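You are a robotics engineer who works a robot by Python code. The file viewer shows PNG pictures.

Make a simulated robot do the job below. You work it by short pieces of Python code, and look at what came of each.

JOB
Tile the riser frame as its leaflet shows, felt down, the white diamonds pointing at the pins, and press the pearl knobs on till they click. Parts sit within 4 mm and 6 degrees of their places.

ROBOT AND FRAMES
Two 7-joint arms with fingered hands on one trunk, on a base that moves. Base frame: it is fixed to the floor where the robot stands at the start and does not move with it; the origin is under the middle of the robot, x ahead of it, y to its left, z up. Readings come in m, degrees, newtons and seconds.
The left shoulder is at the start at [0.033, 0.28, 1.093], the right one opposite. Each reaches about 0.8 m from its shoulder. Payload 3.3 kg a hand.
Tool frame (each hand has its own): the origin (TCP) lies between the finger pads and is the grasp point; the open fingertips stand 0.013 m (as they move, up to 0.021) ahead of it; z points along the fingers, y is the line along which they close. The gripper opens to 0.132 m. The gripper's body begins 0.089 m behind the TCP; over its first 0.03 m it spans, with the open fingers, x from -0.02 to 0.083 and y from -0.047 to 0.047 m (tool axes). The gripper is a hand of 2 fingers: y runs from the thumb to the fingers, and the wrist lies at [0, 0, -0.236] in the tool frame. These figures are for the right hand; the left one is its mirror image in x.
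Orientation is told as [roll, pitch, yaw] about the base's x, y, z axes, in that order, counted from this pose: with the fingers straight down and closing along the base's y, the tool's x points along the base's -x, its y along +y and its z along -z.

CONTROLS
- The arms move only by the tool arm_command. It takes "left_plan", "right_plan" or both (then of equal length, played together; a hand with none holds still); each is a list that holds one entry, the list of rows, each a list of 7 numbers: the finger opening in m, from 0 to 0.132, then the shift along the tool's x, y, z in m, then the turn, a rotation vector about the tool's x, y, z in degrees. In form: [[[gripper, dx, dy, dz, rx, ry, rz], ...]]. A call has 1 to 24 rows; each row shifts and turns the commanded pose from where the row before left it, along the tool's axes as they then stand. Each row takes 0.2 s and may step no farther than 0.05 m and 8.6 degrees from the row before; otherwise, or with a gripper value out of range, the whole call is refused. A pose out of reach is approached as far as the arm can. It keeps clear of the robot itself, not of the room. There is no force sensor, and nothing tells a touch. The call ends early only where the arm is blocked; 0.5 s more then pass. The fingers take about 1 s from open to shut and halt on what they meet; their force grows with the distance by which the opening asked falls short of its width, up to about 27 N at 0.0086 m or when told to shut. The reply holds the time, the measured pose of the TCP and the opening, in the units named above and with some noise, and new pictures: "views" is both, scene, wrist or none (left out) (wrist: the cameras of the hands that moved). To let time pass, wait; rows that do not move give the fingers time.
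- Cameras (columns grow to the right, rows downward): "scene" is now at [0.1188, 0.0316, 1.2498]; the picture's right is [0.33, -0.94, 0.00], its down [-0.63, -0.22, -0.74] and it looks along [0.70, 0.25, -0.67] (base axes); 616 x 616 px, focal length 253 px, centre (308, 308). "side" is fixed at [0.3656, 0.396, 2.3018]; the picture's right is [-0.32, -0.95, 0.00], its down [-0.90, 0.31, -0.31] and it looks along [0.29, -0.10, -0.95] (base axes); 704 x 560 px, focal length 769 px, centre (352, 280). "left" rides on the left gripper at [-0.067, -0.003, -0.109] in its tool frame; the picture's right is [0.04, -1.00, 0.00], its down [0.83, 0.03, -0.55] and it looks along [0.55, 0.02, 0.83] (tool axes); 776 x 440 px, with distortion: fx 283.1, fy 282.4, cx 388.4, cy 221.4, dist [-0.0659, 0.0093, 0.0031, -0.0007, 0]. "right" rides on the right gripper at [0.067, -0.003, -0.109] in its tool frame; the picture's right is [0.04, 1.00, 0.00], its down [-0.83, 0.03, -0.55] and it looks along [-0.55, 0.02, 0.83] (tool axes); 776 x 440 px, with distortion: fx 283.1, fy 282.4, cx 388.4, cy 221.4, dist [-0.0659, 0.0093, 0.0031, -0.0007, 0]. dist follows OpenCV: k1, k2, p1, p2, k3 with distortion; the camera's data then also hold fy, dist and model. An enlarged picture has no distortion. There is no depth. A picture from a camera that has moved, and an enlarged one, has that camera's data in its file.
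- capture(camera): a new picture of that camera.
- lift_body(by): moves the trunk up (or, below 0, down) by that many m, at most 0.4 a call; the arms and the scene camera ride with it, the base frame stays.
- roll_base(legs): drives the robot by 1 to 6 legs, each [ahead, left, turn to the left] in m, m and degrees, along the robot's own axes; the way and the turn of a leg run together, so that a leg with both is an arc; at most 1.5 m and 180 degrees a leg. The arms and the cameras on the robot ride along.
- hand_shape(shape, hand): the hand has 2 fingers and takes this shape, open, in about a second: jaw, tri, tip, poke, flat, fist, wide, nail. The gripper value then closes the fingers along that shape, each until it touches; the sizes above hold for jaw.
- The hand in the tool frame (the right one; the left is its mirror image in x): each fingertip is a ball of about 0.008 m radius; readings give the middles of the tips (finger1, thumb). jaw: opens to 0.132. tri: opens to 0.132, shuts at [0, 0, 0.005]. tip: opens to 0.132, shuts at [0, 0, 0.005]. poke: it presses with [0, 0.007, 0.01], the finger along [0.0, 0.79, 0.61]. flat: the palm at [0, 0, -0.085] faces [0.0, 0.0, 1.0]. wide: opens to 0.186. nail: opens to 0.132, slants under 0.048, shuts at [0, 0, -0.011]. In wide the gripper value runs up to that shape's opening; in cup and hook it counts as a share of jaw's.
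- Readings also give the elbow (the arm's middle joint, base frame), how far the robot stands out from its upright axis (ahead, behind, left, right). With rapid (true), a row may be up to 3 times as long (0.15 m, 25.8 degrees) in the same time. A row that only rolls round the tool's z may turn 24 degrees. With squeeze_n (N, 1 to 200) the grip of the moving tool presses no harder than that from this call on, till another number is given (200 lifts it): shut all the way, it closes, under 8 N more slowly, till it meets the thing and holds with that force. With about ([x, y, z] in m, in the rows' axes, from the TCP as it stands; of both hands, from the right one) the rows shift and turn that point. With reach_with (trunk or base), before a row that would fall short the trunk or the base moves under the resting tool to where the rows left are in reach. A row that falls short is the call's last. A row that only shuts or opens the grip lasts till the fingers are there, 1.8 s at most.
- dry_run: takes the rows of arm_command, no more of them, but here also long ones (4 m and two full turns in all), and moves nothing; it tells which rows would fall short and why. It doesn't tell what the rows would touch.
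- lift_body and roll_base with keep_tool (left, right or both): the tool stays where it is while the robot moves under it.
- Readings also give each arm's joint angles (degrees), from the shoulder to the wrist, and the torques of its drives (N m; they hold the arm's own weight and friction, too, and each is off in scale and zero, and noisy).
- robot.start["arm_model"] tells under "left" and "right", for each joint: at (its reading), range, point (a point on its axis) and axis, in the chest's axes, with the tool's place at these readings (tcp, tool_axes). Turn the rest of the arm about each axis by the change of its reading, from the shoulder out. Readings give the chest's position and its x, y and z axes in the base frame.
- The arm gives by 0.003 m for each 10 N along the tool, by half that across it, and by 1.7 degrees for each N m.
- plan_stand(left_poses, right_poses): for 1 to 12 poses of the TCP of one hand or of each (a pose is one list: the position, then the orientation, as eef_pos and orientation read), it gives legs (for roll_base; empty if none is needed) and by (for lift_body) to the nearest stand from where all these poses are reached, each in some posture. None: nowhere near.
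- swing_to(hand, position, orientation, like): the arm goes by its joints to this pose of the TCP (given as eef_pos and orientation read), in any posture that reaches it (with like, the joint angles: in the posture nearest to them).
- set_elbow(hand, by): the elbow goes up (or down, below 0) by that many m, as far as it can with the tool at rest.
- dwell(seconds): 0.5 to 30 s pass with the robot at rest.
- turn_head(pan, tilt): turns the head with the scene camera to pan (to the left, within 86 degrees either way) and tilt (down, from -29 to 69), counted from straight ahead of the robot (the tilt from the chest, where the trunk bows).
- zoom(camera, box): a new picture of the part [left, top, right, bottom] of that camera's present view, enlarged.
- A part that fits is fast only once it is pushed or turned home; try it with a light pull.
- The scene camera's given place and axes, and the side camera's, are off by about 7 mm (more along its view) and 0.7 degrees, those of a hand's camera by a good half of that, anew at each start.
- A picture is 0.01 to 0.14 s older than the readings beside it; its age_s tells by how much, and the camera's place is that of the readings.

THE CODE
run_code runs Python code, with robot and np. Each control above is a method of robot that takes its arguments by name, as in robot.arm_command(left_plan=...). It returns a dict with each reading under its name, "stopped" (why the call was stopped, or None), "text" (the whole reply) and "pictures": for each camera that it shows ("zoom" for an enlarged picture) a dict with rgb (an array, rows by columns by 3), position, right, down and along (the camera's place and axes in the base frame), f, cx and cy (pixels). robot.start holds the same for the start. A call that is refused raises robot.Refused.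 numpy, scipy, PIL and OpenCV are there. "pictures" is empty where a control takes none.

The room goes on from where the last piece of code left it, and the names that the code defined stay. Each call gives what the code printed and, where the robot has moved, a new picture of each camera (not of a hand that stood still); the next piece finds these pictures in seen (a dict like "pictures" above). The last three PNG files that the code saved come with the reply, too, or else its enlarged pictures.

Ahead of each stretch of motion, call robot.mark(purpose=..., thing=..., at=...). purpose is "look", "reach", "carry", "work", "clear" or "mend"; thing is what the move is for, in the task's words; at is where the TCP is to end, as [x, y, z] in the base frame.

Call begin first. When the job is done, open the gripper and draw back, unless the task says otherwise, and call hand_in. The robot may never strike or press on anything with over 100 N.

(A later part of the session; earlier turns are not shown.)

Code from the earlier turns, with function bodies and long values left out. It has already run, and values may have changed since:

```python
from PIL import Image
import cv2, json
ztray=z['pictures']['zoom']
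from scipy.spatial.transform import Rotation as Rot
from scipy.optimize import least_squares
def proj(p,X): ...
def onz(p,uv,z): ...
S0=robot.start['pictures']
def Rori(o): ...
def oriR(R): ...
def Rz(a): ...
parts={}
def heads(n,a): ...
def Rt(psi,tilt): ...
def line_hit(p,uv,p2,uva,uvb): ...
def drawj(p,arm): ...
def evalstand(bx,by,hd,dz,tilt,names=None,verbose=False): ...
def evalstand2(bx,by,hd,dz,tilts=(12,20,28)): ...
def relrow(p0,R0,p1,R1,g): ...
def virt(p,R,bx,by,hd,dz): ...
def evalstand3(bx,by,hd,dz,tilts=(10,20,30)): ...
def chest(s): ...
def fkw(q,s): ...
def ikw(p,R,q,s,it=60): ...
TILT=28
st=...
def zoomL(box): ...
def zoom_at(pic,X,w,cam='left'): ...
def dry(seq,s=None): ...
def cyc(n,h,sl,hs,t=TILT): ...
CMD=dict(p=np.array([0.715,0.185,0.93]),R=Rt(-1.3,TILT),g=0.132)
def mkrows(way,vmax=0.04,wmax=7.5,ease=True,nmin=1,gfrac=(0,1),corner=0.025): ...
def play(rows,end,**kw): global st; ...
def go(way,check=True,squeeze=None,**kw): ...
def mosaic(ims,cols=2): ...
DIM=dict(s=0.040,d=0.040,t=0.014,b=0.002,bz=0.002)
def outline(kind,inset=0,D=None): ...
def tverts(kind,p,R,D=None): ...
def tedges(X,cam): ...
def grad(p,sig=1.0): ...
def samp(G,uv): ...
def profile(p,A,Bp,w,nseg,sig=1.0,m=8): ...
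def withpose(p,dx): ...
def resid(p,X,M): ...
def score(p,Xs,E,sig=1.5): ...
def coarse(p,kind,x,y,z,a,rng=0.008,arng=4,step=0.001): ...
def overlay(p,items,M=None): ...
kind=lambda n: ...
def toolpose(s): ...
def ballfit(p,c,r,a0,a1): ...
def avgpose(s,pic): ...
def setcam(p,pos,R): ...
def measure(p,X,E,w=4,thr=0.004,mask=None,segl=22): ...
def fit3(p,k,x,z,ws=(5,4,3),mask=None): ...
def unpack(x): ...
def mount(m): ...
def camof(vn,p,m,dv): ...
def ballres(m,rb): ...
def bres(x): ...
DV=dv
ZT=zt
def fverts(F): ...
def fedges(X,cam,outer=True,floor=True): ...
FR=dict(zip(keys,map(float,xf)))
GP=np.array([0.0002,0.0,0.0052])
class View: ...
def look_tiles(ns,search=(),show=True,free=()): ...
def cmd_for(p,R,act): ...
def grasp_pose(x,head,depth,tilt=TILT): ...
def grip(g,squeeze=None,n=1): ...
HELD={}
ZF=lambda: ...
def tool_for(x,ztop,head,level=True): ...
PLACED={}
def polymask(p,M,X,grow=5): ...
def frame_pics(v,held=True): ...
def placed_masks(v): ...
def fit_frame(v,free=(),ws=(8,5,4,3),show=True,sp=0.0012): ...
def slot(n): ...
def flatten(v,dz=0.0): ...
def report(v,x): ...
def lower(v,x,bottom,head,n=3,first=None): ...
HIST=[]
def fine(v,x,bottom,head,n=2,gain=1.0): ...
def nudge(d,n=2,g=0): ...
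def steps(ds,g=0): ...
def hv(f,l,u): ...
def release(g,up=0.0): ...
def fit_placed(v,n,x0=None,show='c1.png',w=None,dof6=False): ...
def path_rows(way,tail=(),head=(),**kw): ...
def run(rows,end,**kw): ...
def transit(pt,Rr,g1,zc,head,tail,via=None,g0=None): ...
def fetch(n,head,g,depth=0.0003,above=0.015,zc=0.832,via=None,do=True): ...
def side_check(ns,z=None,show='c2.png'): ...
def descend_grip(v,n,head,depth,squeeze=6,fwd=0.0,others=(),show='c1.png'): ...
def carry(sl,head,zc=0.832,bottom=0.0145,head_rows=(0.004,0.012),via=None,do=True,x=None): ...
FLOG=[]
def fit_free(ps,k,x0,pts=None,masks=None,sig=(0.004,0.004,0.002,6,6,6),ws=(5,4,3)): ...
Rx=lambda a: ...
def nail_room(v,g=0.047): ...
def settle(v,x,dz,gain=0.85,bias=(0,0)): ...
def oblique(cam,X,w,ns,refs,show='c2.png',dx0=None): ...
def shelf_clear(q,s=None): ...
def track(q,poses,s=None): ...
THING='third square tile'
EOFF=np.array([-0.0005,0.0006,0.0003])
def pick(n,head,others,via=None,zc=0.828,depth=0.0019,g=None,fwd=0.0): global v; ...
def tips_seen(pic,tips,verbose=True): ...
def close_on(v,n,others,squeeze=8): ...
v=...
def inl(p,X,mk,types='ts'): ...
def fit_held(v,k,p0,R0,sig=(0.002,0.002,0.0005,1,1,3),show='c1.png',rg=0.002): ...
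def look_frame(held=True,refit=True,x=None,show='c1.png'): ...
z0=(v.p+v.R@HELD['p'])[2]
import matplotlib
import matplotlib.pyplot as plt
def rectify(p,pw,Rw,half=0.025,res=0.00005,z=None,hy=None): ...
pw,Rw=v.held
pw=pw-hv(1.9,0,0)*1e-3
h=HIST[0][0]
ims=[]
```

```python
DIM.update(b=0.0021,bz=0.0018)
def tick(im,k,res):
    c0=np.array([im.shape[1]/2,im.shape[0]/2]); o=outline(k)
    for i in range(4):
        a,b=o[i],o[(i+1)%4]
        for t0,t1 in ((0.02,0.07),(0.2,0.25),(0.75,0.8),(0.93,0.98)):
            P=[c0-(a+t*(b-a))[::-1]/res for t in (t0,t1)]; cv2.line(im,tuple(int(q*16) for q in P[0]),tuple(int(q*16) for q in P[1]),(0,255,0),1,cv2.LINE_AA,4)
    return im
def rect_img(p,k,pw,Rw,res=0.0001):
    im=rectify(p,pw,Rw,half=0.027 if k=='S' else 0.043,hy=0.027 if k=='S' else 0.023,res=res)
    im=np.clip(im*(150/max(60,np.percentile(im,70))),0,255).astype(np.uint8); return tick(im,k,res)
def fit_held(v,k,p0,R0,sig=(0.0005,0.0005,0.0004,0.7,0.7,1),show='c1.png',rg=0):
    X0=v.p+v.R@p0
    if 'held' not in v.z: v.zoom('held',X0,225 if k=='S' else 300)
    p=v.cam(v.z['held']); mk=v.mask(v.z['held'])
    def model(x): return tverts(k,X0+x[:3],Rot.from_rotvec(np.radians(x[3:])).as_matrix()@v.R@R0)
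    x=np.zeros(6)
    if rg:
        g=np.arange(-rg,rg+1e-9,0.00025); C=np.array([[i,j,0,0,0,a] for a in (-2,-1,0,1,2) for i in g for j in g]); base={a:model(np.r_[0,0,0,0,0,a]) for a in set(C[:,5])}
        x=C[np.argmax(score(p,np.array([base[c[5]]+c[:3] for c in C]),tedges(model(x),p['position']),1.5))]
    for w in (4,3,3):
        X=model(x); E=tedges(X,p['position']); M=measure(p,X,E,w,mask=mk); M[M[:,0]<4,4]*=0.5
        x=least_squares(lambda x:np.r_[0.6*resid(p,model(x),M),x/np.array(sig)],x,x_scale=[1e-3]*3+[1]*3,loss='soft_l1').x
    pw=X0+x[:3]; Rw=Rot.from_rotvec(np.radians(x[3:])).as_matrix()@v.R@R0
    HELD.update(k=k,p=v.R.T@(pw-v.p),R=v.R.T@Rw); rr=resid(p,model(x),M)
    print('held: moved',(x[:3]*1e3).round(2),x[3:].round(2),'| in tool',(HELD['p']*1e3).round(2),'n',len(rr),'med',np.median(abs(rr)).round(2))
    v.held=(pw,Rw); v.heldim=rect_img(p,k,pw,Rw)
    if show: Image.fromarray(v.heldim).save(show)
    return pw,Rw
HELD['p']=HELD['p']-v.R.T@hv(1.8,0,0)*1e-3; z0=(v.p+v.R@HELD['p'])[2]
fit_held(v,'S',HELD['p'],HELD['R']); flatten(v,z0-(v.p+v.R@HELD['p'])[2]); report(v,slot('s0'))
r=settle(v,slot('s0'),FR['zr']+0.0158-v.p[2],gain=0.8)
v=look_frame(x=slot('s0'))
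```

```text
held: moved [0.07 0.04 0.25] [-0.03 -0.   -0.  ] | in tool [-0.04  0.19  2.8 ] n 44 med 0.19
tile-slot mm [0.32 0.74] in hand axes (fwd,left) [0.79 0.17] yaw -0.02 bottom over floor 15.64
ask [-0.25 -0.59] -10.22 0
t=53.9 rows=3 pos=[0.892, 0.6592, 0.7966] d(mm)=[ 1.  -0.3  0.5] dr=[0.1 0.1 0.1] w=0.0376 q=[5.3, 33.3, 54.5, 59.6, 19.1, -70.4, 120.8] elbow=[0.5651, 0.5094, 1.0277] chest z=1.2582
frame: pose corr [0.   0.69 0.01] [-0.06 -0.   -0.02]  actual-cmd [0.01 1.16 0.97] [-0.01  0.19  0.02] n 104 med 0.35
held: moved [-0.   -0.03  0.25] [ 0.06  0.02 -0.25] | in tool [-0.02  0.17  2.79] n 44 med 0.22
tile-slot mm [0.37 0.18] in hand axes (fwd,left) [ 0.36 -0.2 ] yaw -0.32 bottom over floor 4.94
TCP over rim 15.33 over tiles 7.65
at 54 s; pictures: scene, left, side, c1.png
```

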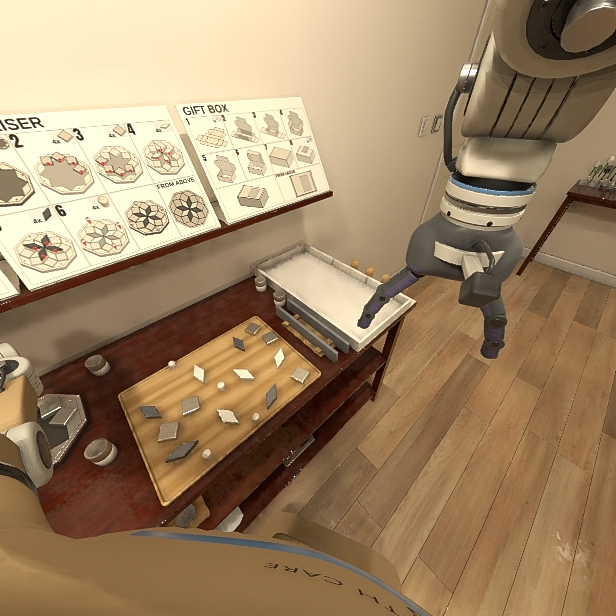

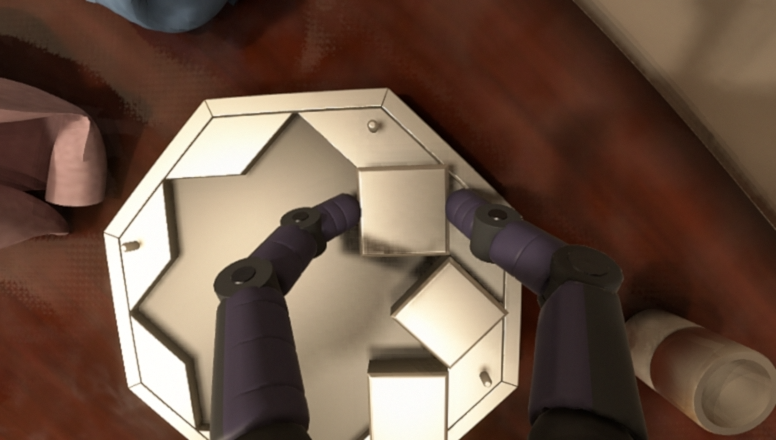

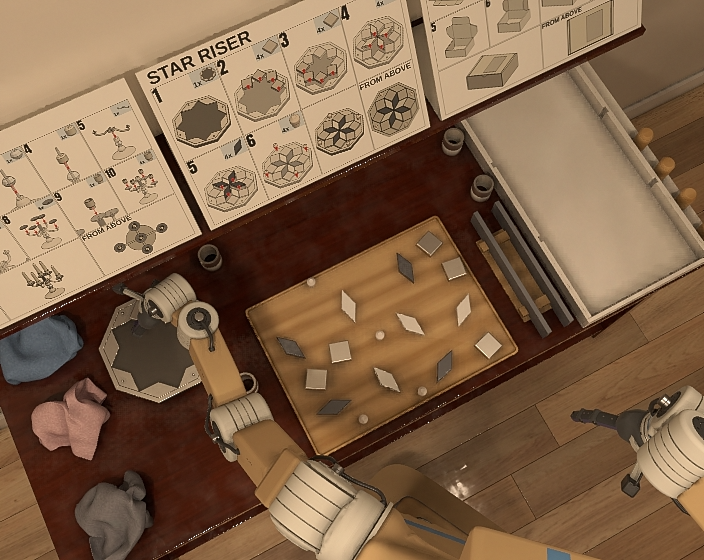

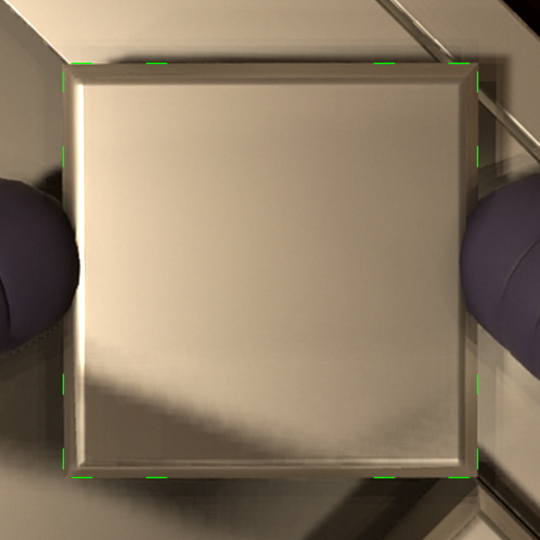

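```python
def fit_placed(v,n,x0=None,show='c1.png',rg=0.002):
    k=kind(n); x0=np.array(slot(n) if x0 is None else x0,float); zt=ZF()+DIM['t']; c=v.cam(v.full0); X=np.array([x0[0],x0[1],zt]); dist=(X-c['position'])@c['along']
    p=v.zoom(n,X,min(500,max(135,283*(0.105 if k=='S' else 0.145)/dist))); mk=v.mask(v.z[n])
    if HELD.get('on'): polymask(p,mk,tverts(HELD['k'],v.p+v.R@HELD['p'],v.R@HELD['R']))
    model=lambda x:tverts(k,np.array([x[0],x[1],zt]),Rz(x[2])); E=[e for e in tedges(model(x0),p['position']) if e[2] in 'ts']; x=x0.copy()
    if rg:
        g=np.arange(-rg,rg+1e-9,0.00025); C=np.array([[i,j,a] for a in (-2,-1,0,1,2) for i in g for j in g]); base={a:model(x0+[0,0,a]) for a in set(C[:,2])}
        S=score(p,np.array([base[c[2]]+[c[0],c[1],0] for c in C]),E,1.5); x=x0+C[np.argmax(S*np.exp(-0.5*(np.hypot(C[:,0],C[:,1])/0.005)**2))]
    x1=x.copy()
    for w_ in (4,3,3):
        M=measure(p,model(x),E,w_,mask=mk); M[M[:,0]<4,4]*=0.5
        x=least_squares(lambda x:np.r_[0.6*resid(p,model(x),M),(x-x1)/[0.001,0.001,1.5]],x,x_scale=[1e-3,1e-3,1],loss='soft_l1').x
    s=slot(n); rr=resid(p,model(x),M); an=np.arctan2(s[1]-FR['y'],s[0]-FR['x'])
    print(n,'off (radial,ccw) mm',(Rz(-np.degrees(an))[:2,:2]@(x[:2]-s[:2])*1e3).round(2),'yaw',round(x[2]-s[2],2),'n',len(rr),'med',np.median(abs(rr)).round(2))
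    hd=oriR(v.R)[2]; per=90 if k=='S' else 180; a=hd+(x[2]-hd+per/2)%per-per/2
    im=rect_img(p,k,np.array([x[0],x[1],zt]),Rz(a))
    if show: Image.fromarray(im).save(show)
    return x,im
def letgo(sl,g):
    global v
    pw=v.p+v.R@HELD['p']; x0=np.array([pw[0],pw[1],slot(sl)[2]])
    robot.mark(purpose='clear',thing=THING,at=list(map(float,CMD['p']+[0,0,0.02])))
    r=release(g); HELD['on']=False; PLACED[sl]=x0; v=look_frame(held=False); PLACED[sl],_=fit_placed(v,sl,x0)
    print('moved on release (fwd,left)',(Rz(-oriR(v.R)[2])[:2,:2]@(PLACED[sl]-x0)[:2]*1e3).round(2))
letgo('s0',0.046)
```

```text
t=55.0 rows=1 pos=[0.8916, 0.6593, 0.7964] d(mm)=[ 0.6 -0.2  0.3] dr=[0.2 0.2 0.1] w=0.0456 q=[5.2, 33.3, 54.5, 59.6, 19.1, -70.4, 120.8] elbow=[0.5651, 0.5094, 1.0277] chest z=1.2582
frame: pose corr [-0.02  0.85 -0.01] [-0.07 -0.02 -0.04]  actual-cmd [-0.39  1.38  0.75] [0.   0.21 0.03] n 105 med 0.38
TCP over rim 15.11 over tiles 7.43
s0 off (radial,ccw) mm [-0.54  0.98] yaw 0.0 n 56 med 0.25
moved on release (fwd,left) [-0.05  1.28]
at 55 s; pictures: scene, left, side, c1.png
```

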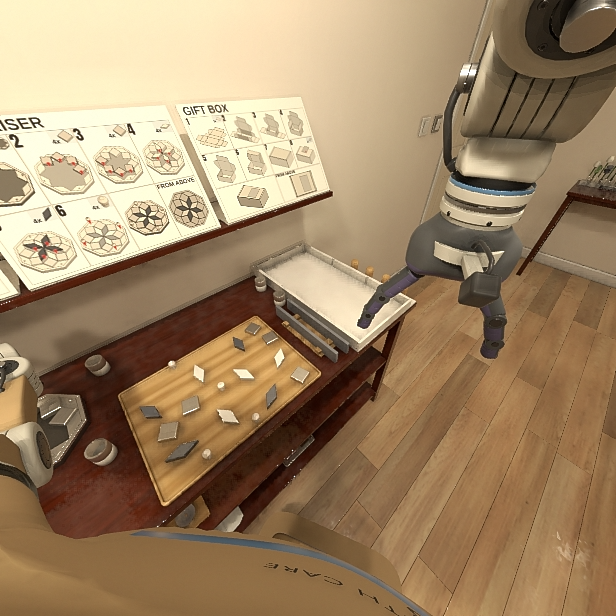

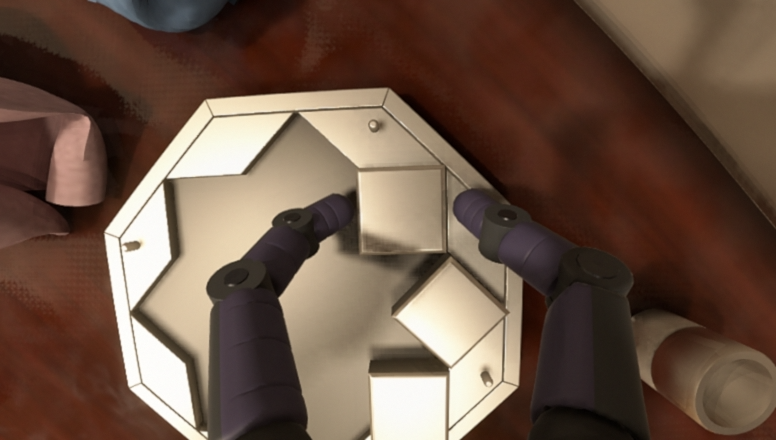

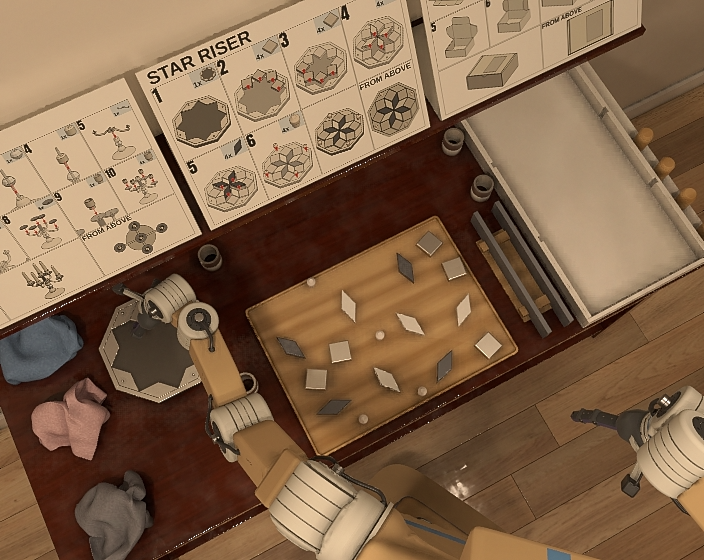

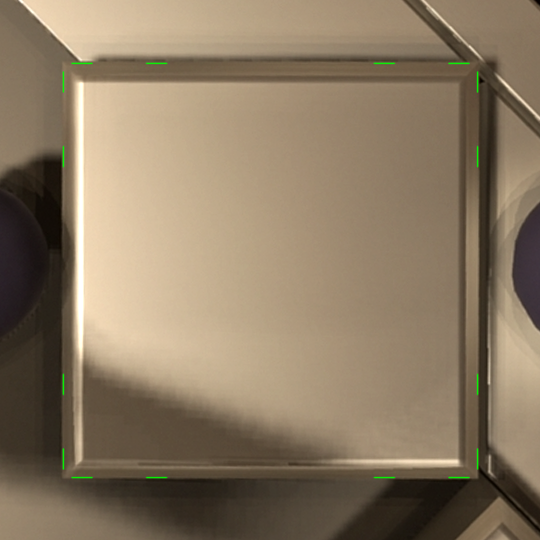

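```python
def push_home(sl,side,extra=0.3,up=0.3,reach=5.9):
    """side=+1: the left fingertip pushes to the right; -1: the thumb pushes to the left"""
    global v
    s=slot(sl); Rh=Rz(oriR(v.R)[2]); w2=(DIM['s']/2 if sl[0]=='s' else DIM['d']*0.35355)*1e3
    g=CMD['g']*1e3; by=(g/2+8-0.4) if side>0 else -(g/2+9-0.3)
    b=(v.p+v.R@np.array([0,by*1e-3,0.0048])-[s[0],s[1],ZF()+DIM['t']])@Rh*1e3; t=(np.r_[PLACED[sl][:2]-s[:2],0]@Rh*1e3)
    d=side*b[1]-(w2-extra+reach+(0.8 if side<0 else 0)); print('ball',b.round(1),'tile off',t.round(2),'move',round(d,2))
    robot.mark(purpose='work',thing=THING,at=list(map(float,CMD['p']+hv(0,-side*d,up)*1e-3)))
    steps([hv(0,-side*0.55*d,up),hv(0,-side*0.3*d,0),hv(0,-side*0.15*d,0)],g=CMD['g'])
    x0=PLACED[sl]+np.r_[(Rh@[0,-0.7*t[1]*1e-3,0])[:2],0]; v=look_frame(held=False); PLACED[sl],_=fit_placed(v,sl,x0,rg=0.0012)
push_home('s0',1)
```

```text
ball [ 1.2 30.7  3.2] tile off [0.31 1.08 0.  ] move 4.37
t=55.9 rows=3 pos=[0.8944, 0.6573, 0.7964] d(mm)=[-0.1  0.3  0. ] dr=[0.2 0.2 0.1] w=0.0464 q=[5.9, 33.6, 53.7, 58.8, 19.3, -70.2, 121.1] elbow=[0.5688, 0.5102, 1.0299] chest z=1.2582
frame: pose corr [-0.58  0.87  0.9 ] [-0.09  0.   -0.03]  actual-cmd [-1.28  1.07  0.51] [-0.    0.2   0.03] n 130 med 0.35
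TCP over rim 15.17 over tiles 7.49
s0 off (radial,ccw) mm [0.02 0.37] yaw -0.3 n 52 med 0.31
at 56 s; pictures: scene, side, c1.png
```

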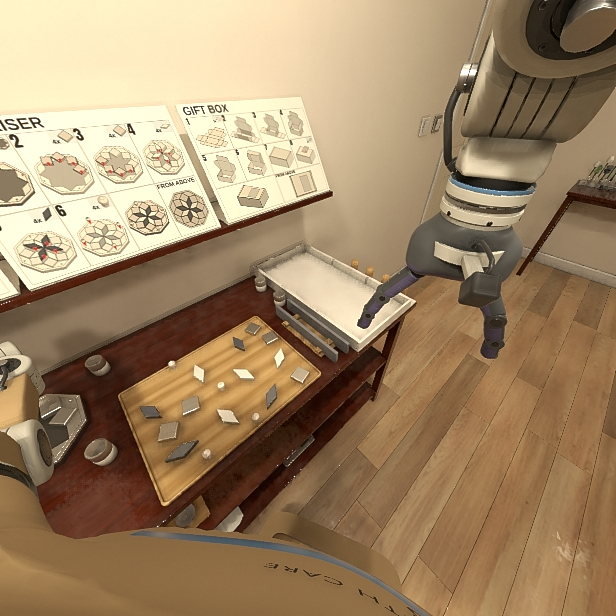

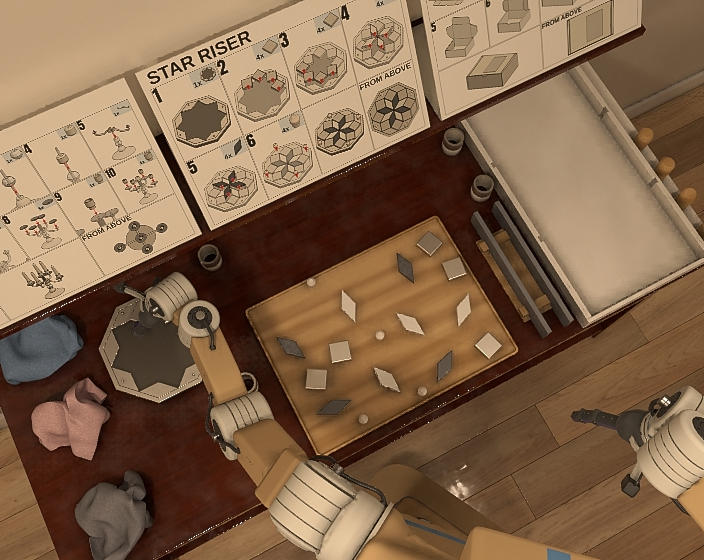

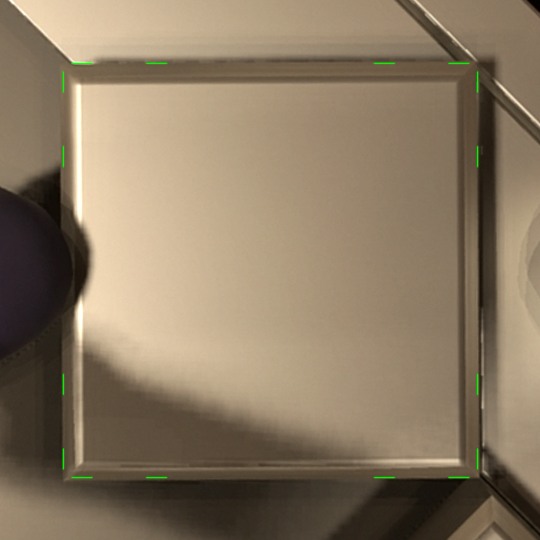

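```python
for k,u in dict(K1=(198,164),K2=(346,278),K3=(311,459),K4=(438,398)).items(): parts[k]=[*onz(withpose(ztray,DV['side']),u,ZT+0.014)[:2],0]
def plan_img(n,hs,g,fwd=0,pic=None):
    x=parts[n]; p=pic or withpose(zoom_at(withpose(S0['side'],DV['side']),[x[0],x[1],ZT],118,'side'),DV['side']); res=0.00035
    im=rectify(p,np.array([x[0],x[1],ZT-0.008]),np.eye(3),half=0.066,res=res,z=0).copy(); c0=im.shape[0]/2
    for h,col in zip(hs,((0,255,0),(0,255,255),(255,0,255))):
        for y,r_ in ((g/2+0.008,0.0085),(-g/2-0.009,0.0095)):
            q=Rz(h)[:2,:2]@[fwd,y]; cv2.circle(im,(int(c0-q[1]/res),int(c0-q[0]/res)),int(r_/res),col,1,cv2.LINE_AA)
        cv2.putText(im,f'{n} {h:.0f}',(5,20+20*list(hs).index(h)),0,0.6,col,1)
    return im
ims=[]
for n in ('S1','S2','S6','S7','S8'):
    a=parts[n][2]; ims.append(plan_img(n,[a-90,a],0.05))
for n in ('W1','W2','W3','W4','D1','D2','D3','D4'):
    a=parts[n][2]; ims.append(plan_img(n,[a-22.5,a+22.5],0.038))
Image.fromarray(mosaic(ims,4)).save('c0.png')
```

```text
at 56 s; pictures: c0.png
```

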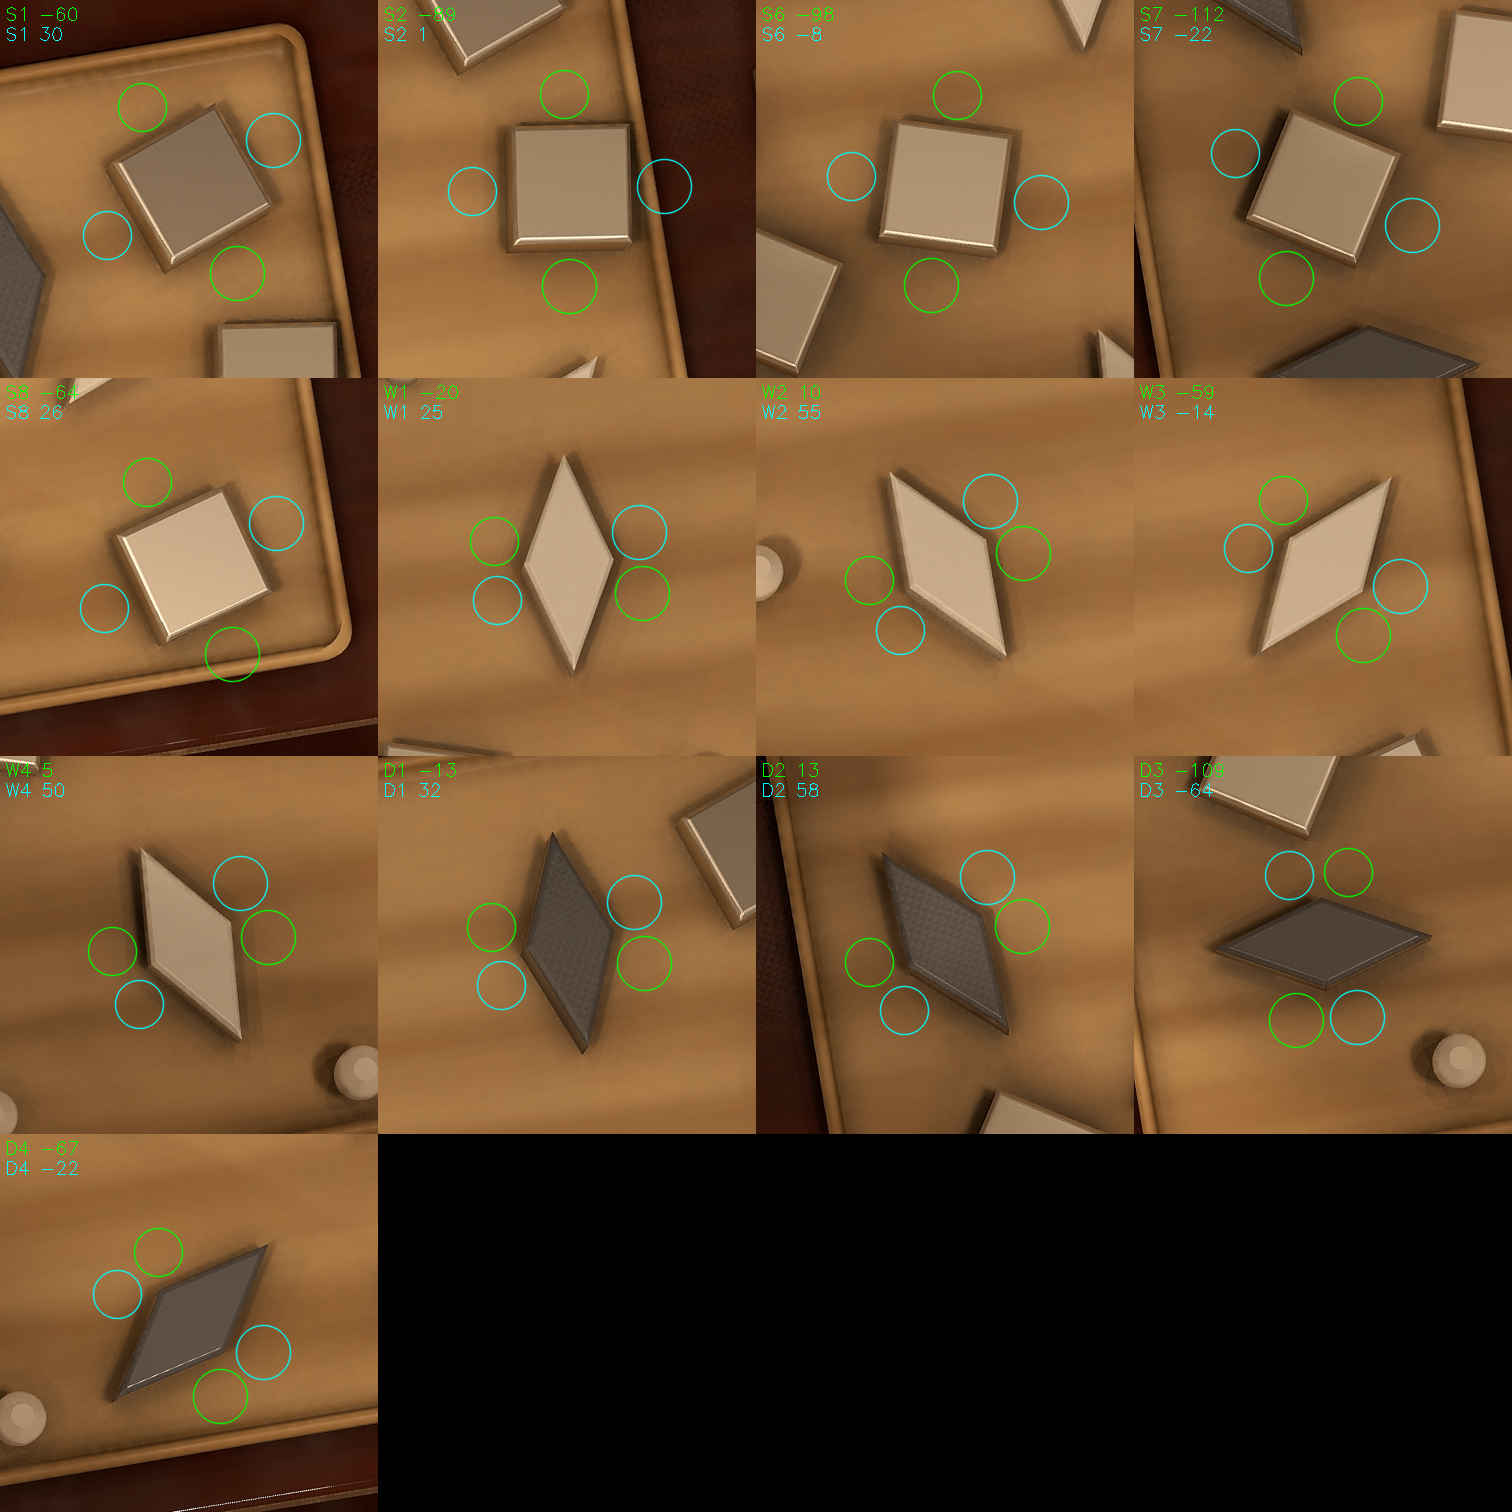

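```python
GH=0.0025   # TCP over the tile's top at the grip
def descend(v,n,head,fwd=0.0,tilt=TILT,gh=None):
    x=np.array(v.tiles[n],float); x[:2]+=Rz(head)[:2,:2]@[fwd,0]
    R=Rt(head,tilt); p=np.array([x[0],x[1],0])-R@GP; p[2]=ZT+(gh or GH)-0.0046+0.0052*np.cos(np.radians(tilt))-0.0003
    pc,Rc_=cmd_for(p,R,(v.p,v.R))
    if np.degrees(Rot.from_matrix(Rc_@CMD['R'].T).magnitude())<0.7: Rc_=CMD['R']; pc=CMD['p']+(p+R@GP)-(v.p+v.R@GP)
    d=pc-CMD['p']; g=CMD['g']; rows=[]; p0,R0=CMD['p'],CMD['R']
    for f in (0.45,0.82,1): q=CMD['p']+[d[0],d[1],f*d[2]]; rows.append(relrow(p0,R0,q,Rc_,g)); p0,R0=q,Rc_
    return play(rows,(pc,Rc_,g))
def fetch(n,head,g,above=0.015,zc=0.828,via=None,do=True,tilt=TILT,fwd=0.0):
    x=np.array(parts[n],float); x[:2]+=Rz(head)[:2,:2]@[fwd,0]
    p,R=grasp_pose(x,head,0.0021,tilt)
    rows,end=transit(p+[0,0,above]-EOFF,R,g,zc,(0.005,0.012),(-0.007,-0.004),via)
    if not do:
        rows=rows+[[g,*map(float,R.T@[0,0,-above-0.001]),0,0,0]]
        return robot.dry_run(left_plan=[rows[:24]])['text'].split('\n')[0],len(rows)
    robot.mark(purpose='reach',thing=THING,at=list(map(float,p)))
    return run(rows,end)
def close_on(v,n,others,squeeze=8):
    x=v.tiles[n]; r=grip(0,squeeze); print(r['left_fingertips'])
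    v2=look_tiles(list(others),show=False) if len(others) else View()
    fit_held(v2,kind(n),v2.R.T@(np.array([x[0],x[1],ZT])-v2.p),v2.R.T@Rz(x[2]+round((oriR(v2.R)[2]-x[2])/(90 if n[0]=='S' else 180))*(90 if n[0]=='S' else 180)),sig=(0.002,0.002,0.0004,0.5,0.5,3),show='c1.png',rg=0.0015)
    pw=v2.p+v2.R@HELD['p']; flatten(v2,ZT-pw[2]); HELD['on']=True; print('TCP over top',round((v2.p[2]-ZT)*1e3,2)); parts.pop(n); return v2
def pick(n,head,others,via=None,zc=0.828,g=None,fwd=0.0,tilt=TILT,close=True):
    global v
    g=g or (0.051 if n[0]=='S' else 0.039)
    fetch(n,head,g,zc=zc,via=via,tilt=tilt,fwd=fwd)
    x0=np.array(parts[n]); v=look_tiles([n]+others,free=[n],show=True); x=v.tiles[n]
    rr=resid(v.cam(v.z[n]),tverts(kind(n),np.array([x[0],x[1],ZT]),Rz(x[2])),v.P[n][1])
    if np.linalg.norm(x[:2]-x0[:2])>0.0015 or np.median(abs(rr))>1.1 or len(rr)<30: print('NOT AS MAPPED, stopped above it'); return False
    parts[n]=list(x); descend(v,n,head+x[2]-x0[2],fwd,tilt)
    v=look_tiles([n]+others,free=[n],show=False); h=(v.p+v.R@GP)[2]+0.0046-ZT; print('grip height',round(h*1e3,2))
    if not close or h>0.0032: print('not closed'); return False
    v=close_on(v,n,others); return True
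THING='fourth square tile'
print(fetch('S1',parts['S1'][2]-90,0.05,do=False)); side_check(['S1'],show=None)
```

```text
('every row is in reach', 22)
side: S1 [ 0.8533  0.0524 29.7101] [-0.12 -0.11  0.02] n 46 med 0.27
at 56 s; pictures: scene, side, 410_zoom.png
```

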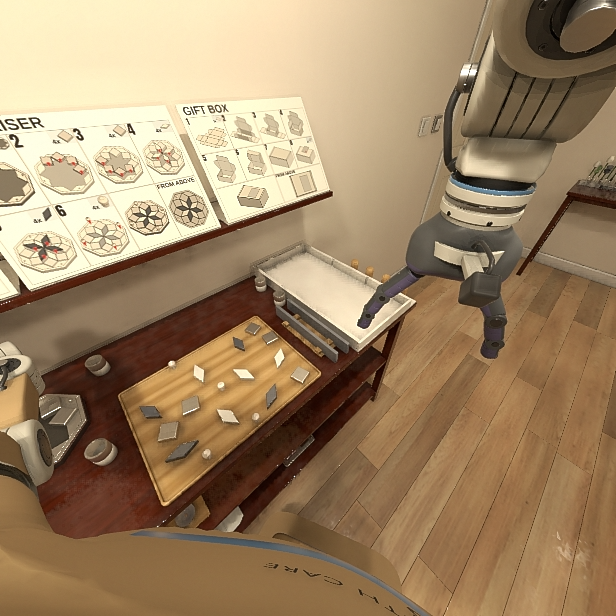

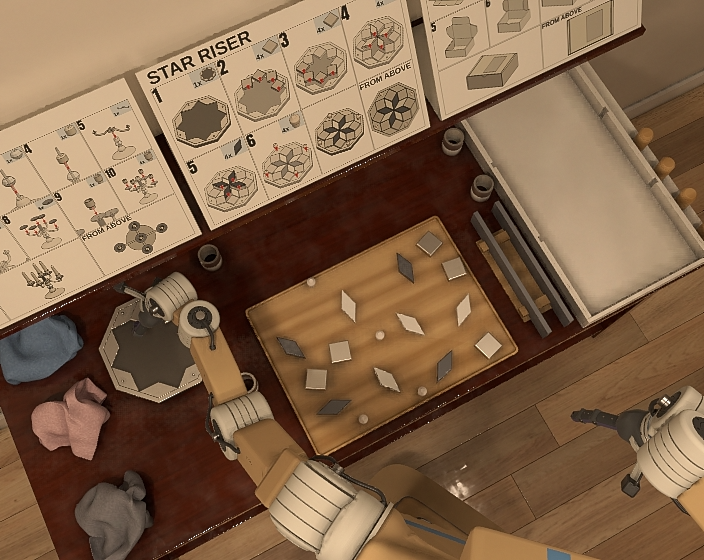

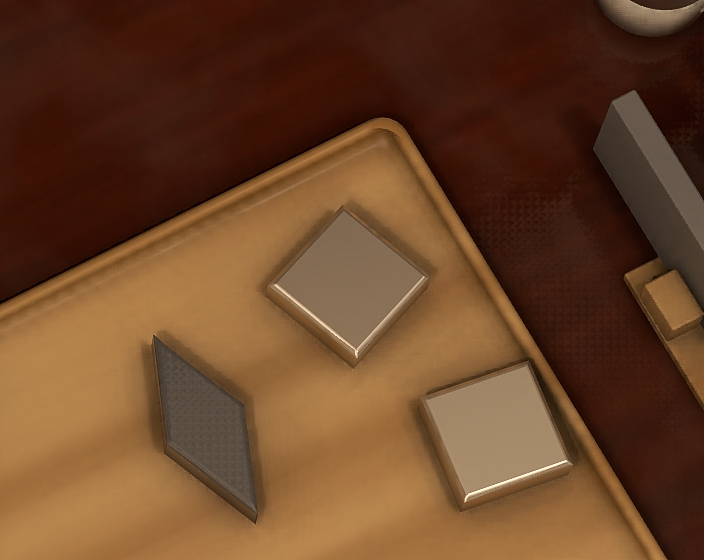

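```python
sd_=withpose(S0['side'],DV['side']); print([onz(sd_,u,0.812).round(3) for u in ((245,383),(209,255),(482,186))])
pick('S1',parts['S1'][2]-90,['S2','D1'],via=(-0.04,0),g=0.05)
```

```text
[array([0.682, 0.504, 0.812]), array([0.961, 0.501, 0.812]), array([ 0.929, -0.09 ,  0.812])]
t=61.0 rows=21 pos=[0.8528, 0.0546, 0.7955] d(mm)=[ 0.   0.7 -0.6] dr=[0.4 0.1 0.3] w=0.0507 q=[42.5, 11.2, 21.4, 40.7, -15.1, -58.3, 73.0] elbow=[0.5775, 0.3022, 1.0655] chest z=1.2585
pose corr [0.73 0.54 0.2 ] [0.   0.04 0.01]  actual-cmd [-0.33  1.52 -0.04] [0.34 0.16 0.27]
  S1 [ 0.8529  0.0527 29.6929] vs map [-0.46  0.15  0.01] n 56 med 0.35
  S2 [0.7838 0.0229 1.2503] vs map [-0.24  0.02 -0.01] n 26 med 0.36
  D1 [0.8185 0.1192 9.348 ] vs map [ 0.08 -0.13  0.01] n 73 med 0.38
t=61.8 rows=3 pos=[0.8525, 0.0528, 0.7802] d(mm)=[ 0.3 -0.3 -0.9] dr=[0.4 0.1 0.3] w=0.0507 q=[44.5, 11.9, 20.6, 33.5, -13.3, -53.3, 71.2] elbow=[0.5857, 0.2991, 1.0758] chest z=1.2585
pose corr [ 0.4   0.58 -0.05] [0.01 0.04 0.  ]  actual-cmd [ 0.49  0.56 -0.25] [0.36 0.17 0.26]
  S1 [ 0.853   0.0526 29.7046] vs map [ 0.04 -0.05  0.01] n 56 med 0.32
  S2 [0.7839 0.0229 1.2244] vs map [-0.15 -0.01 -0.04] n 25 med 0.46
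  D1 [0.8185 0.1192 9.3971] vs map [ 0.06 -0.1   0.06] n 73 med 0.48
grip height 1.9
t=63.0 rows=1 pos=[0.8517, 0.0528, 0.7812] d(mm)=[-0.5 -0.3  0.1] dr=[0.3 0.2 0.2] w=0.0376 q=[44.5, 11.8, 20.6, 33.5, -13.3, -53.2, 71.2] elbow=[0.5857, 0.2991, 1.0758] chest z=1.2585
[[0.0, 0.0254, 0.005], [0.0001, -0.0278, 0.0035]]
pose corr [ 0.88  0.12 -0.14] [-0.    0.02  0.01]  actual-cmd [ 0.17  0.37 -0.38] [0.36 0.18 0.22]
  S2 [0.7838 0.0227 1.1437] vs map [-0.22 -0.19 -0.12] n 30 med 0.43
  D1 [0.8185 0.1195 9.3601] vs map [0.05 0.15 0.02] n 71 med 0.37
held: moved [-0.97 -0.6   0.69] [ 0.05 -0.01  0.34] | in tool [-0.42 -1.    1.55] n 45 med 0.25
TCP over top 1.86
at 63 s; pictures: scene, left, side, c0.png, c1.png
```

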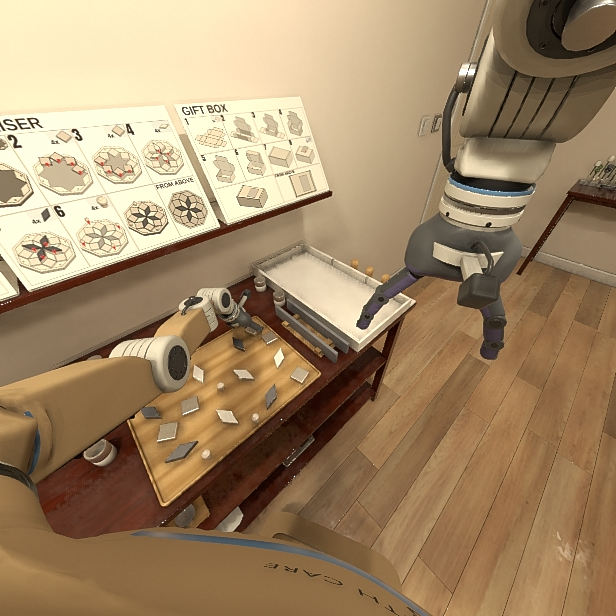

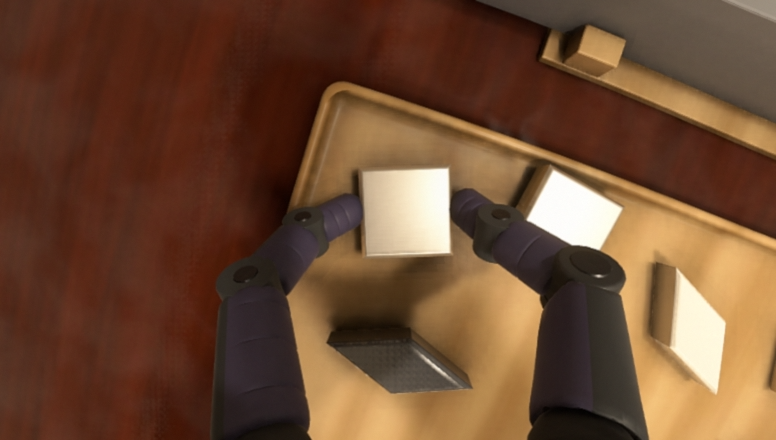

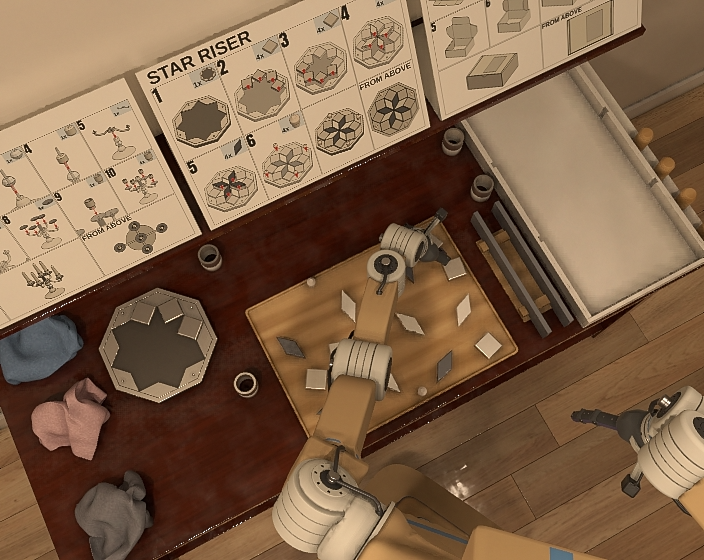

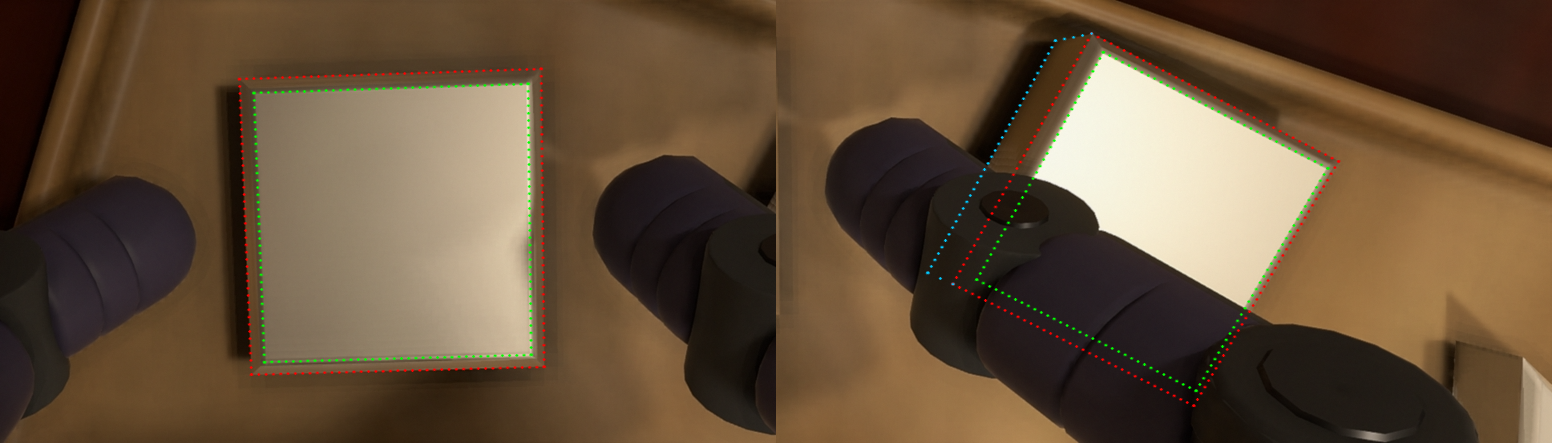

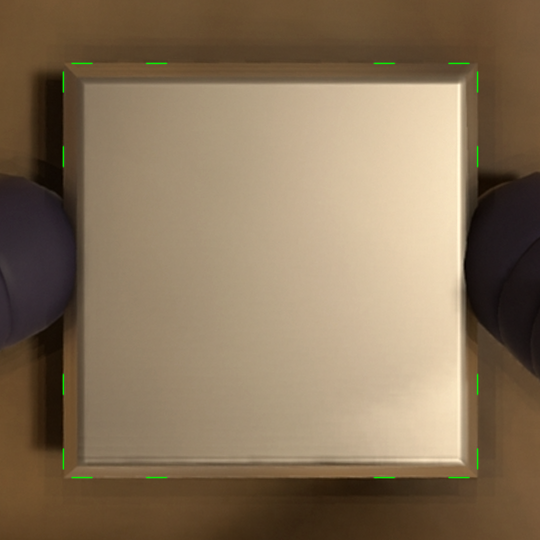

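```python
def place(sl,head,rel,via=None,zc=0.826,bias=(0,0),x=None):
    """carry, measure, then sink to the TCP height rel"""
    global v
    carry(sl,head,zc=zc,via=via,bottom=0.0145 if sl[0]=='s' else 0.0185,x=x); print('shelf',shelf_clear(np.array(st['left_joint angles'])))
    if st['left_width']<(0.035 if sl[0]=='s' else 0.022): print('LOST'); return
    x=slot(sl) if x is None else x
    v=look_frame(x=x)
    if np.linalg.norm(v.held[0][:2]-x[:2])>0.004: print('far off, stopped'); return
    settle(v,x,rel-v.p[2],gain=0.8,bias=bias); v=look_frame(x=x)
place('s1',9,FR['zr']+0.0152,via=(-0.04,0))
```

```text
t=68.3 rows=21 pos=[0.8617, 0.7088, 0.8072] d(mm)=[0.3 0.2 1.7] dr=[ 0.3  0.1 -0. ] w=0.0362 q=[7.2, 29.9, 99.9, 66.2, -17.2, -71.8, 68.5] elbow=[0.5512, 0.5135, 1.0217] chest z=1.2591
shelf [0.127 0.06 ]
frame: pose corr [-0.71  0.35  0.43] [-0.02  0.02  0.13]  actual-cmd [-0.66  1.23  2.4 ] [0.31 0.25 0.03] n 81 med 0.3
held: moved [ 0.08  0.12 -1.42] [ 0.28 -0.1  -1.15] | in tool [ 0.47 -0.9   3.46] n 47 med 0.47
tile-slot mm [-0.09  0.77] in hand axes (fwd,left) [0.03 0.77] yaw -1.11 bottom over floor 16.59
TCP over rim 26.14 over tiles 18.46
ask [ 0.07 -0.61] -10.94 1.11
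t=69.7 rows=3 pos=[0.8617, 0.7078, 0.7977] d(mm)=[ 0.2 -0.2  3.2] dr=[ 0.3 -0.3 -0.2] w=0.0362 q=[6.9, 29.3, 99.6, 64.6, -16.1, -69.1, 68.6] elbow=[0.5463, 0.5151, 1.0177] chest z=1.2591
frame: pose corr [-0.97  0.51 -0.84] [-0.03  0.02  0.07]  actual-cmd [-0.83  0.87  2.62] [ 0.24 -0.25 -0.11] n 70 med 0.38
held: moved [0.4  0.35 0.18] [0.16 0.2  0.79] | in tool [-0.67 -0.62  2.25] n 43 med 0.35
tile-slot mm [0.22 0.13] in hand axes (fwd,left) [0.24 0.09] yaw 0.64 bottom over floor 5.88
TCP over rim 15.42 over tiles 7.74
at 70 s; pictures: scene, left, side, c1.png
```

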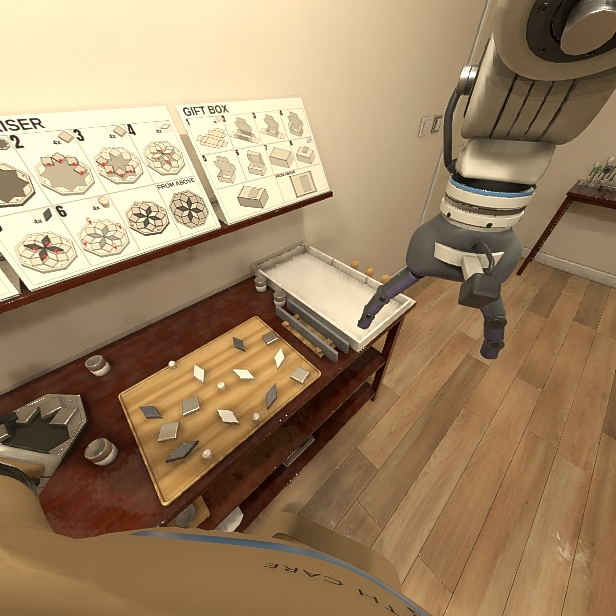

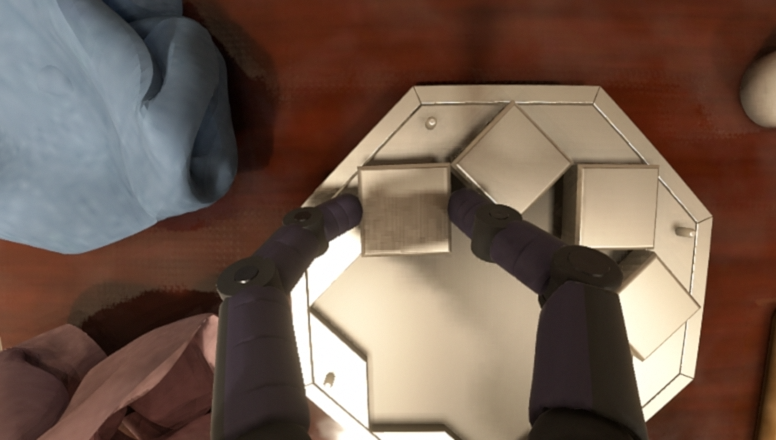

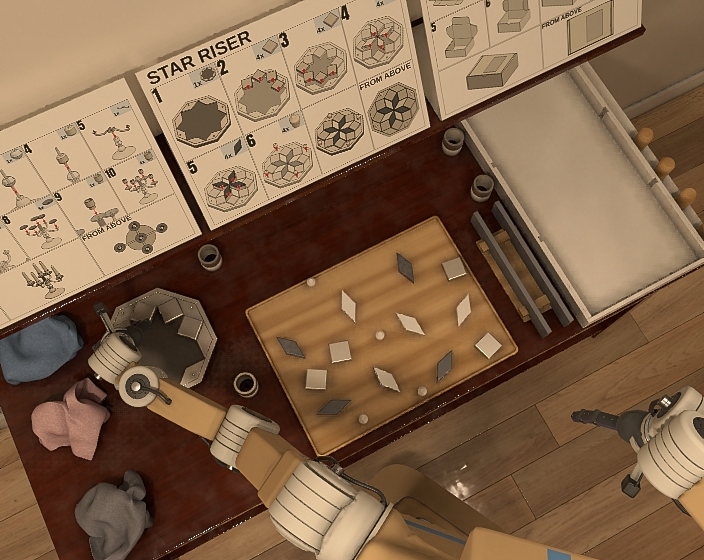

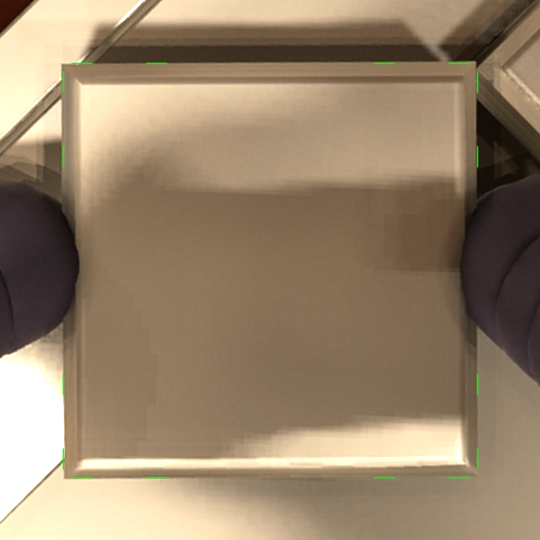

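```python
def refit_held(v,show='c1.png',ws=(2.5,2,2)):
    k=HELD['k']; X0=v.p+v.R@HELD['p']; R0=v.R@HELD['R']
    if 'held' not in v.z: v.zoom('held',X0,225 if k=='S' else 300)
    p=v.cam(v.z['held']); mk=v.mask(v.z['held']); model=lambda x:tverts(k,X0+[x[0],x[1],x[3]],Rz(x[2])@R0); best=None
    for x in ([0,0,0,0.0005],[0,0,0.5,0.0005],[0,0,-0.5,0.0005]):
        x=np.array(x,float)
        for w in ws:
            X=model(x); E=tedges(X,p['position']); M=measure(p,X,E,w,mask=mk); M[M[:,0]<4,4]*=0.4
            x=least_squares(lambda x:np.r_[0.6*resid(p,model(x),M),(x-[0,0,0,0.0005])/[0.0003,0.0003,0.7,0.0002]],x,x_scale=[1e-3,1e-3,1,1e-3],loss='soft_l1').x
        rr=resid(p,model(x),M)/M[:,4]; sc_=np.sum(np.exp(-0.5*(rr/0.6)**2)*np.where(M[:,0]>=4,1,0.4))-0.5*x[2]**2
        if best is None or sc_>best[0]: best=(sc_,x,rr)
    sc_,x,rr=best; pw=X0+[x[0],x[1],0]; Rw=Rz(x[2])@R0; HELD.update(p=v.R.T@(pw-v.p),R=v.R.T@Rw); v.held=(pw,Rw)
    print('held: moved',(x[:2]*1e3).round(2),round(x[2],2),'dz',round(x[3]*1e3,2),'score',round(sc_,1),'n',len(rr),'med',np.median(abs(rr)).round(2))
    v.heldim=rect_img(p,k,pw+[0,0,x[3]],Rw)
    if show: Image.fromarray(v.heldim).save(show)
def look_frame(held=True,refit=True,x=None,show='c1.png'):
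    v=View(); frame_pics(v,held); placed_masks(v); fit_frame(v)
    if held and refit: refit_held(v,show)
    if x is not None: report(v,x)
    print('TCP over rim',round((v.p[2]-FR['zr'])*1e3,2),'over tiles',round((v.p[2]-ZF()-DIM['t'])*1e3,2))
    FLOG.append((v.cmd,v.p.copy(),v.R.copy(),np.array(st['left_joint angles']),st['t']))
    return v
refit_held(v); report(v,slot('s1'))
settle(v,slot('s1'),-0.0008,gain=0.5); v=look_frame(x=slot('s1'))
```

```text
held: moved [0.08 0.09] 0.27 dz 0.44 score 22.3 n 43 med 0.48
tile-slot mm [0.3  0.23] in hand axes (fwd,left) [0.34 0.17] yaw 0.92 bottom over floor 5.88
ask [-0.15 -0.11] -0.8 -0.92
t=70.2 rows=2 pos=[0.8616, 0.708, 0.7974] d(mm)=[0.3 0.1 3.7] dr=[ 0.3 -0.2  0.2] w=0.0362 q=[6.8, 29.8, 99.7, 63.9, -16.3, -69.1, 68.2] elbow=[0.5486, 0.5156, 1.0206] chest z=1.2578
frame: pose corr [-1.18  0.93 -0.04] [-0.03  0.05  0.09]  actual-cmd [-1.01  1.22  3.19] [ 0.18 -0.05  0.27] n 75 med 0.32
held: moved [-0.01 -0.11] 0.18 dz 0.45 score 22.6 n 44 med 0.48
tile-slot mm [-0.05  0.37] in hand axes (fwd,left) [0.01 0.37] yaw 0.57 bottom over floor 5.64
TCP over rim 15.19 over tiles 7.51
at 70 s; pictures: scene, side, c1.png
```

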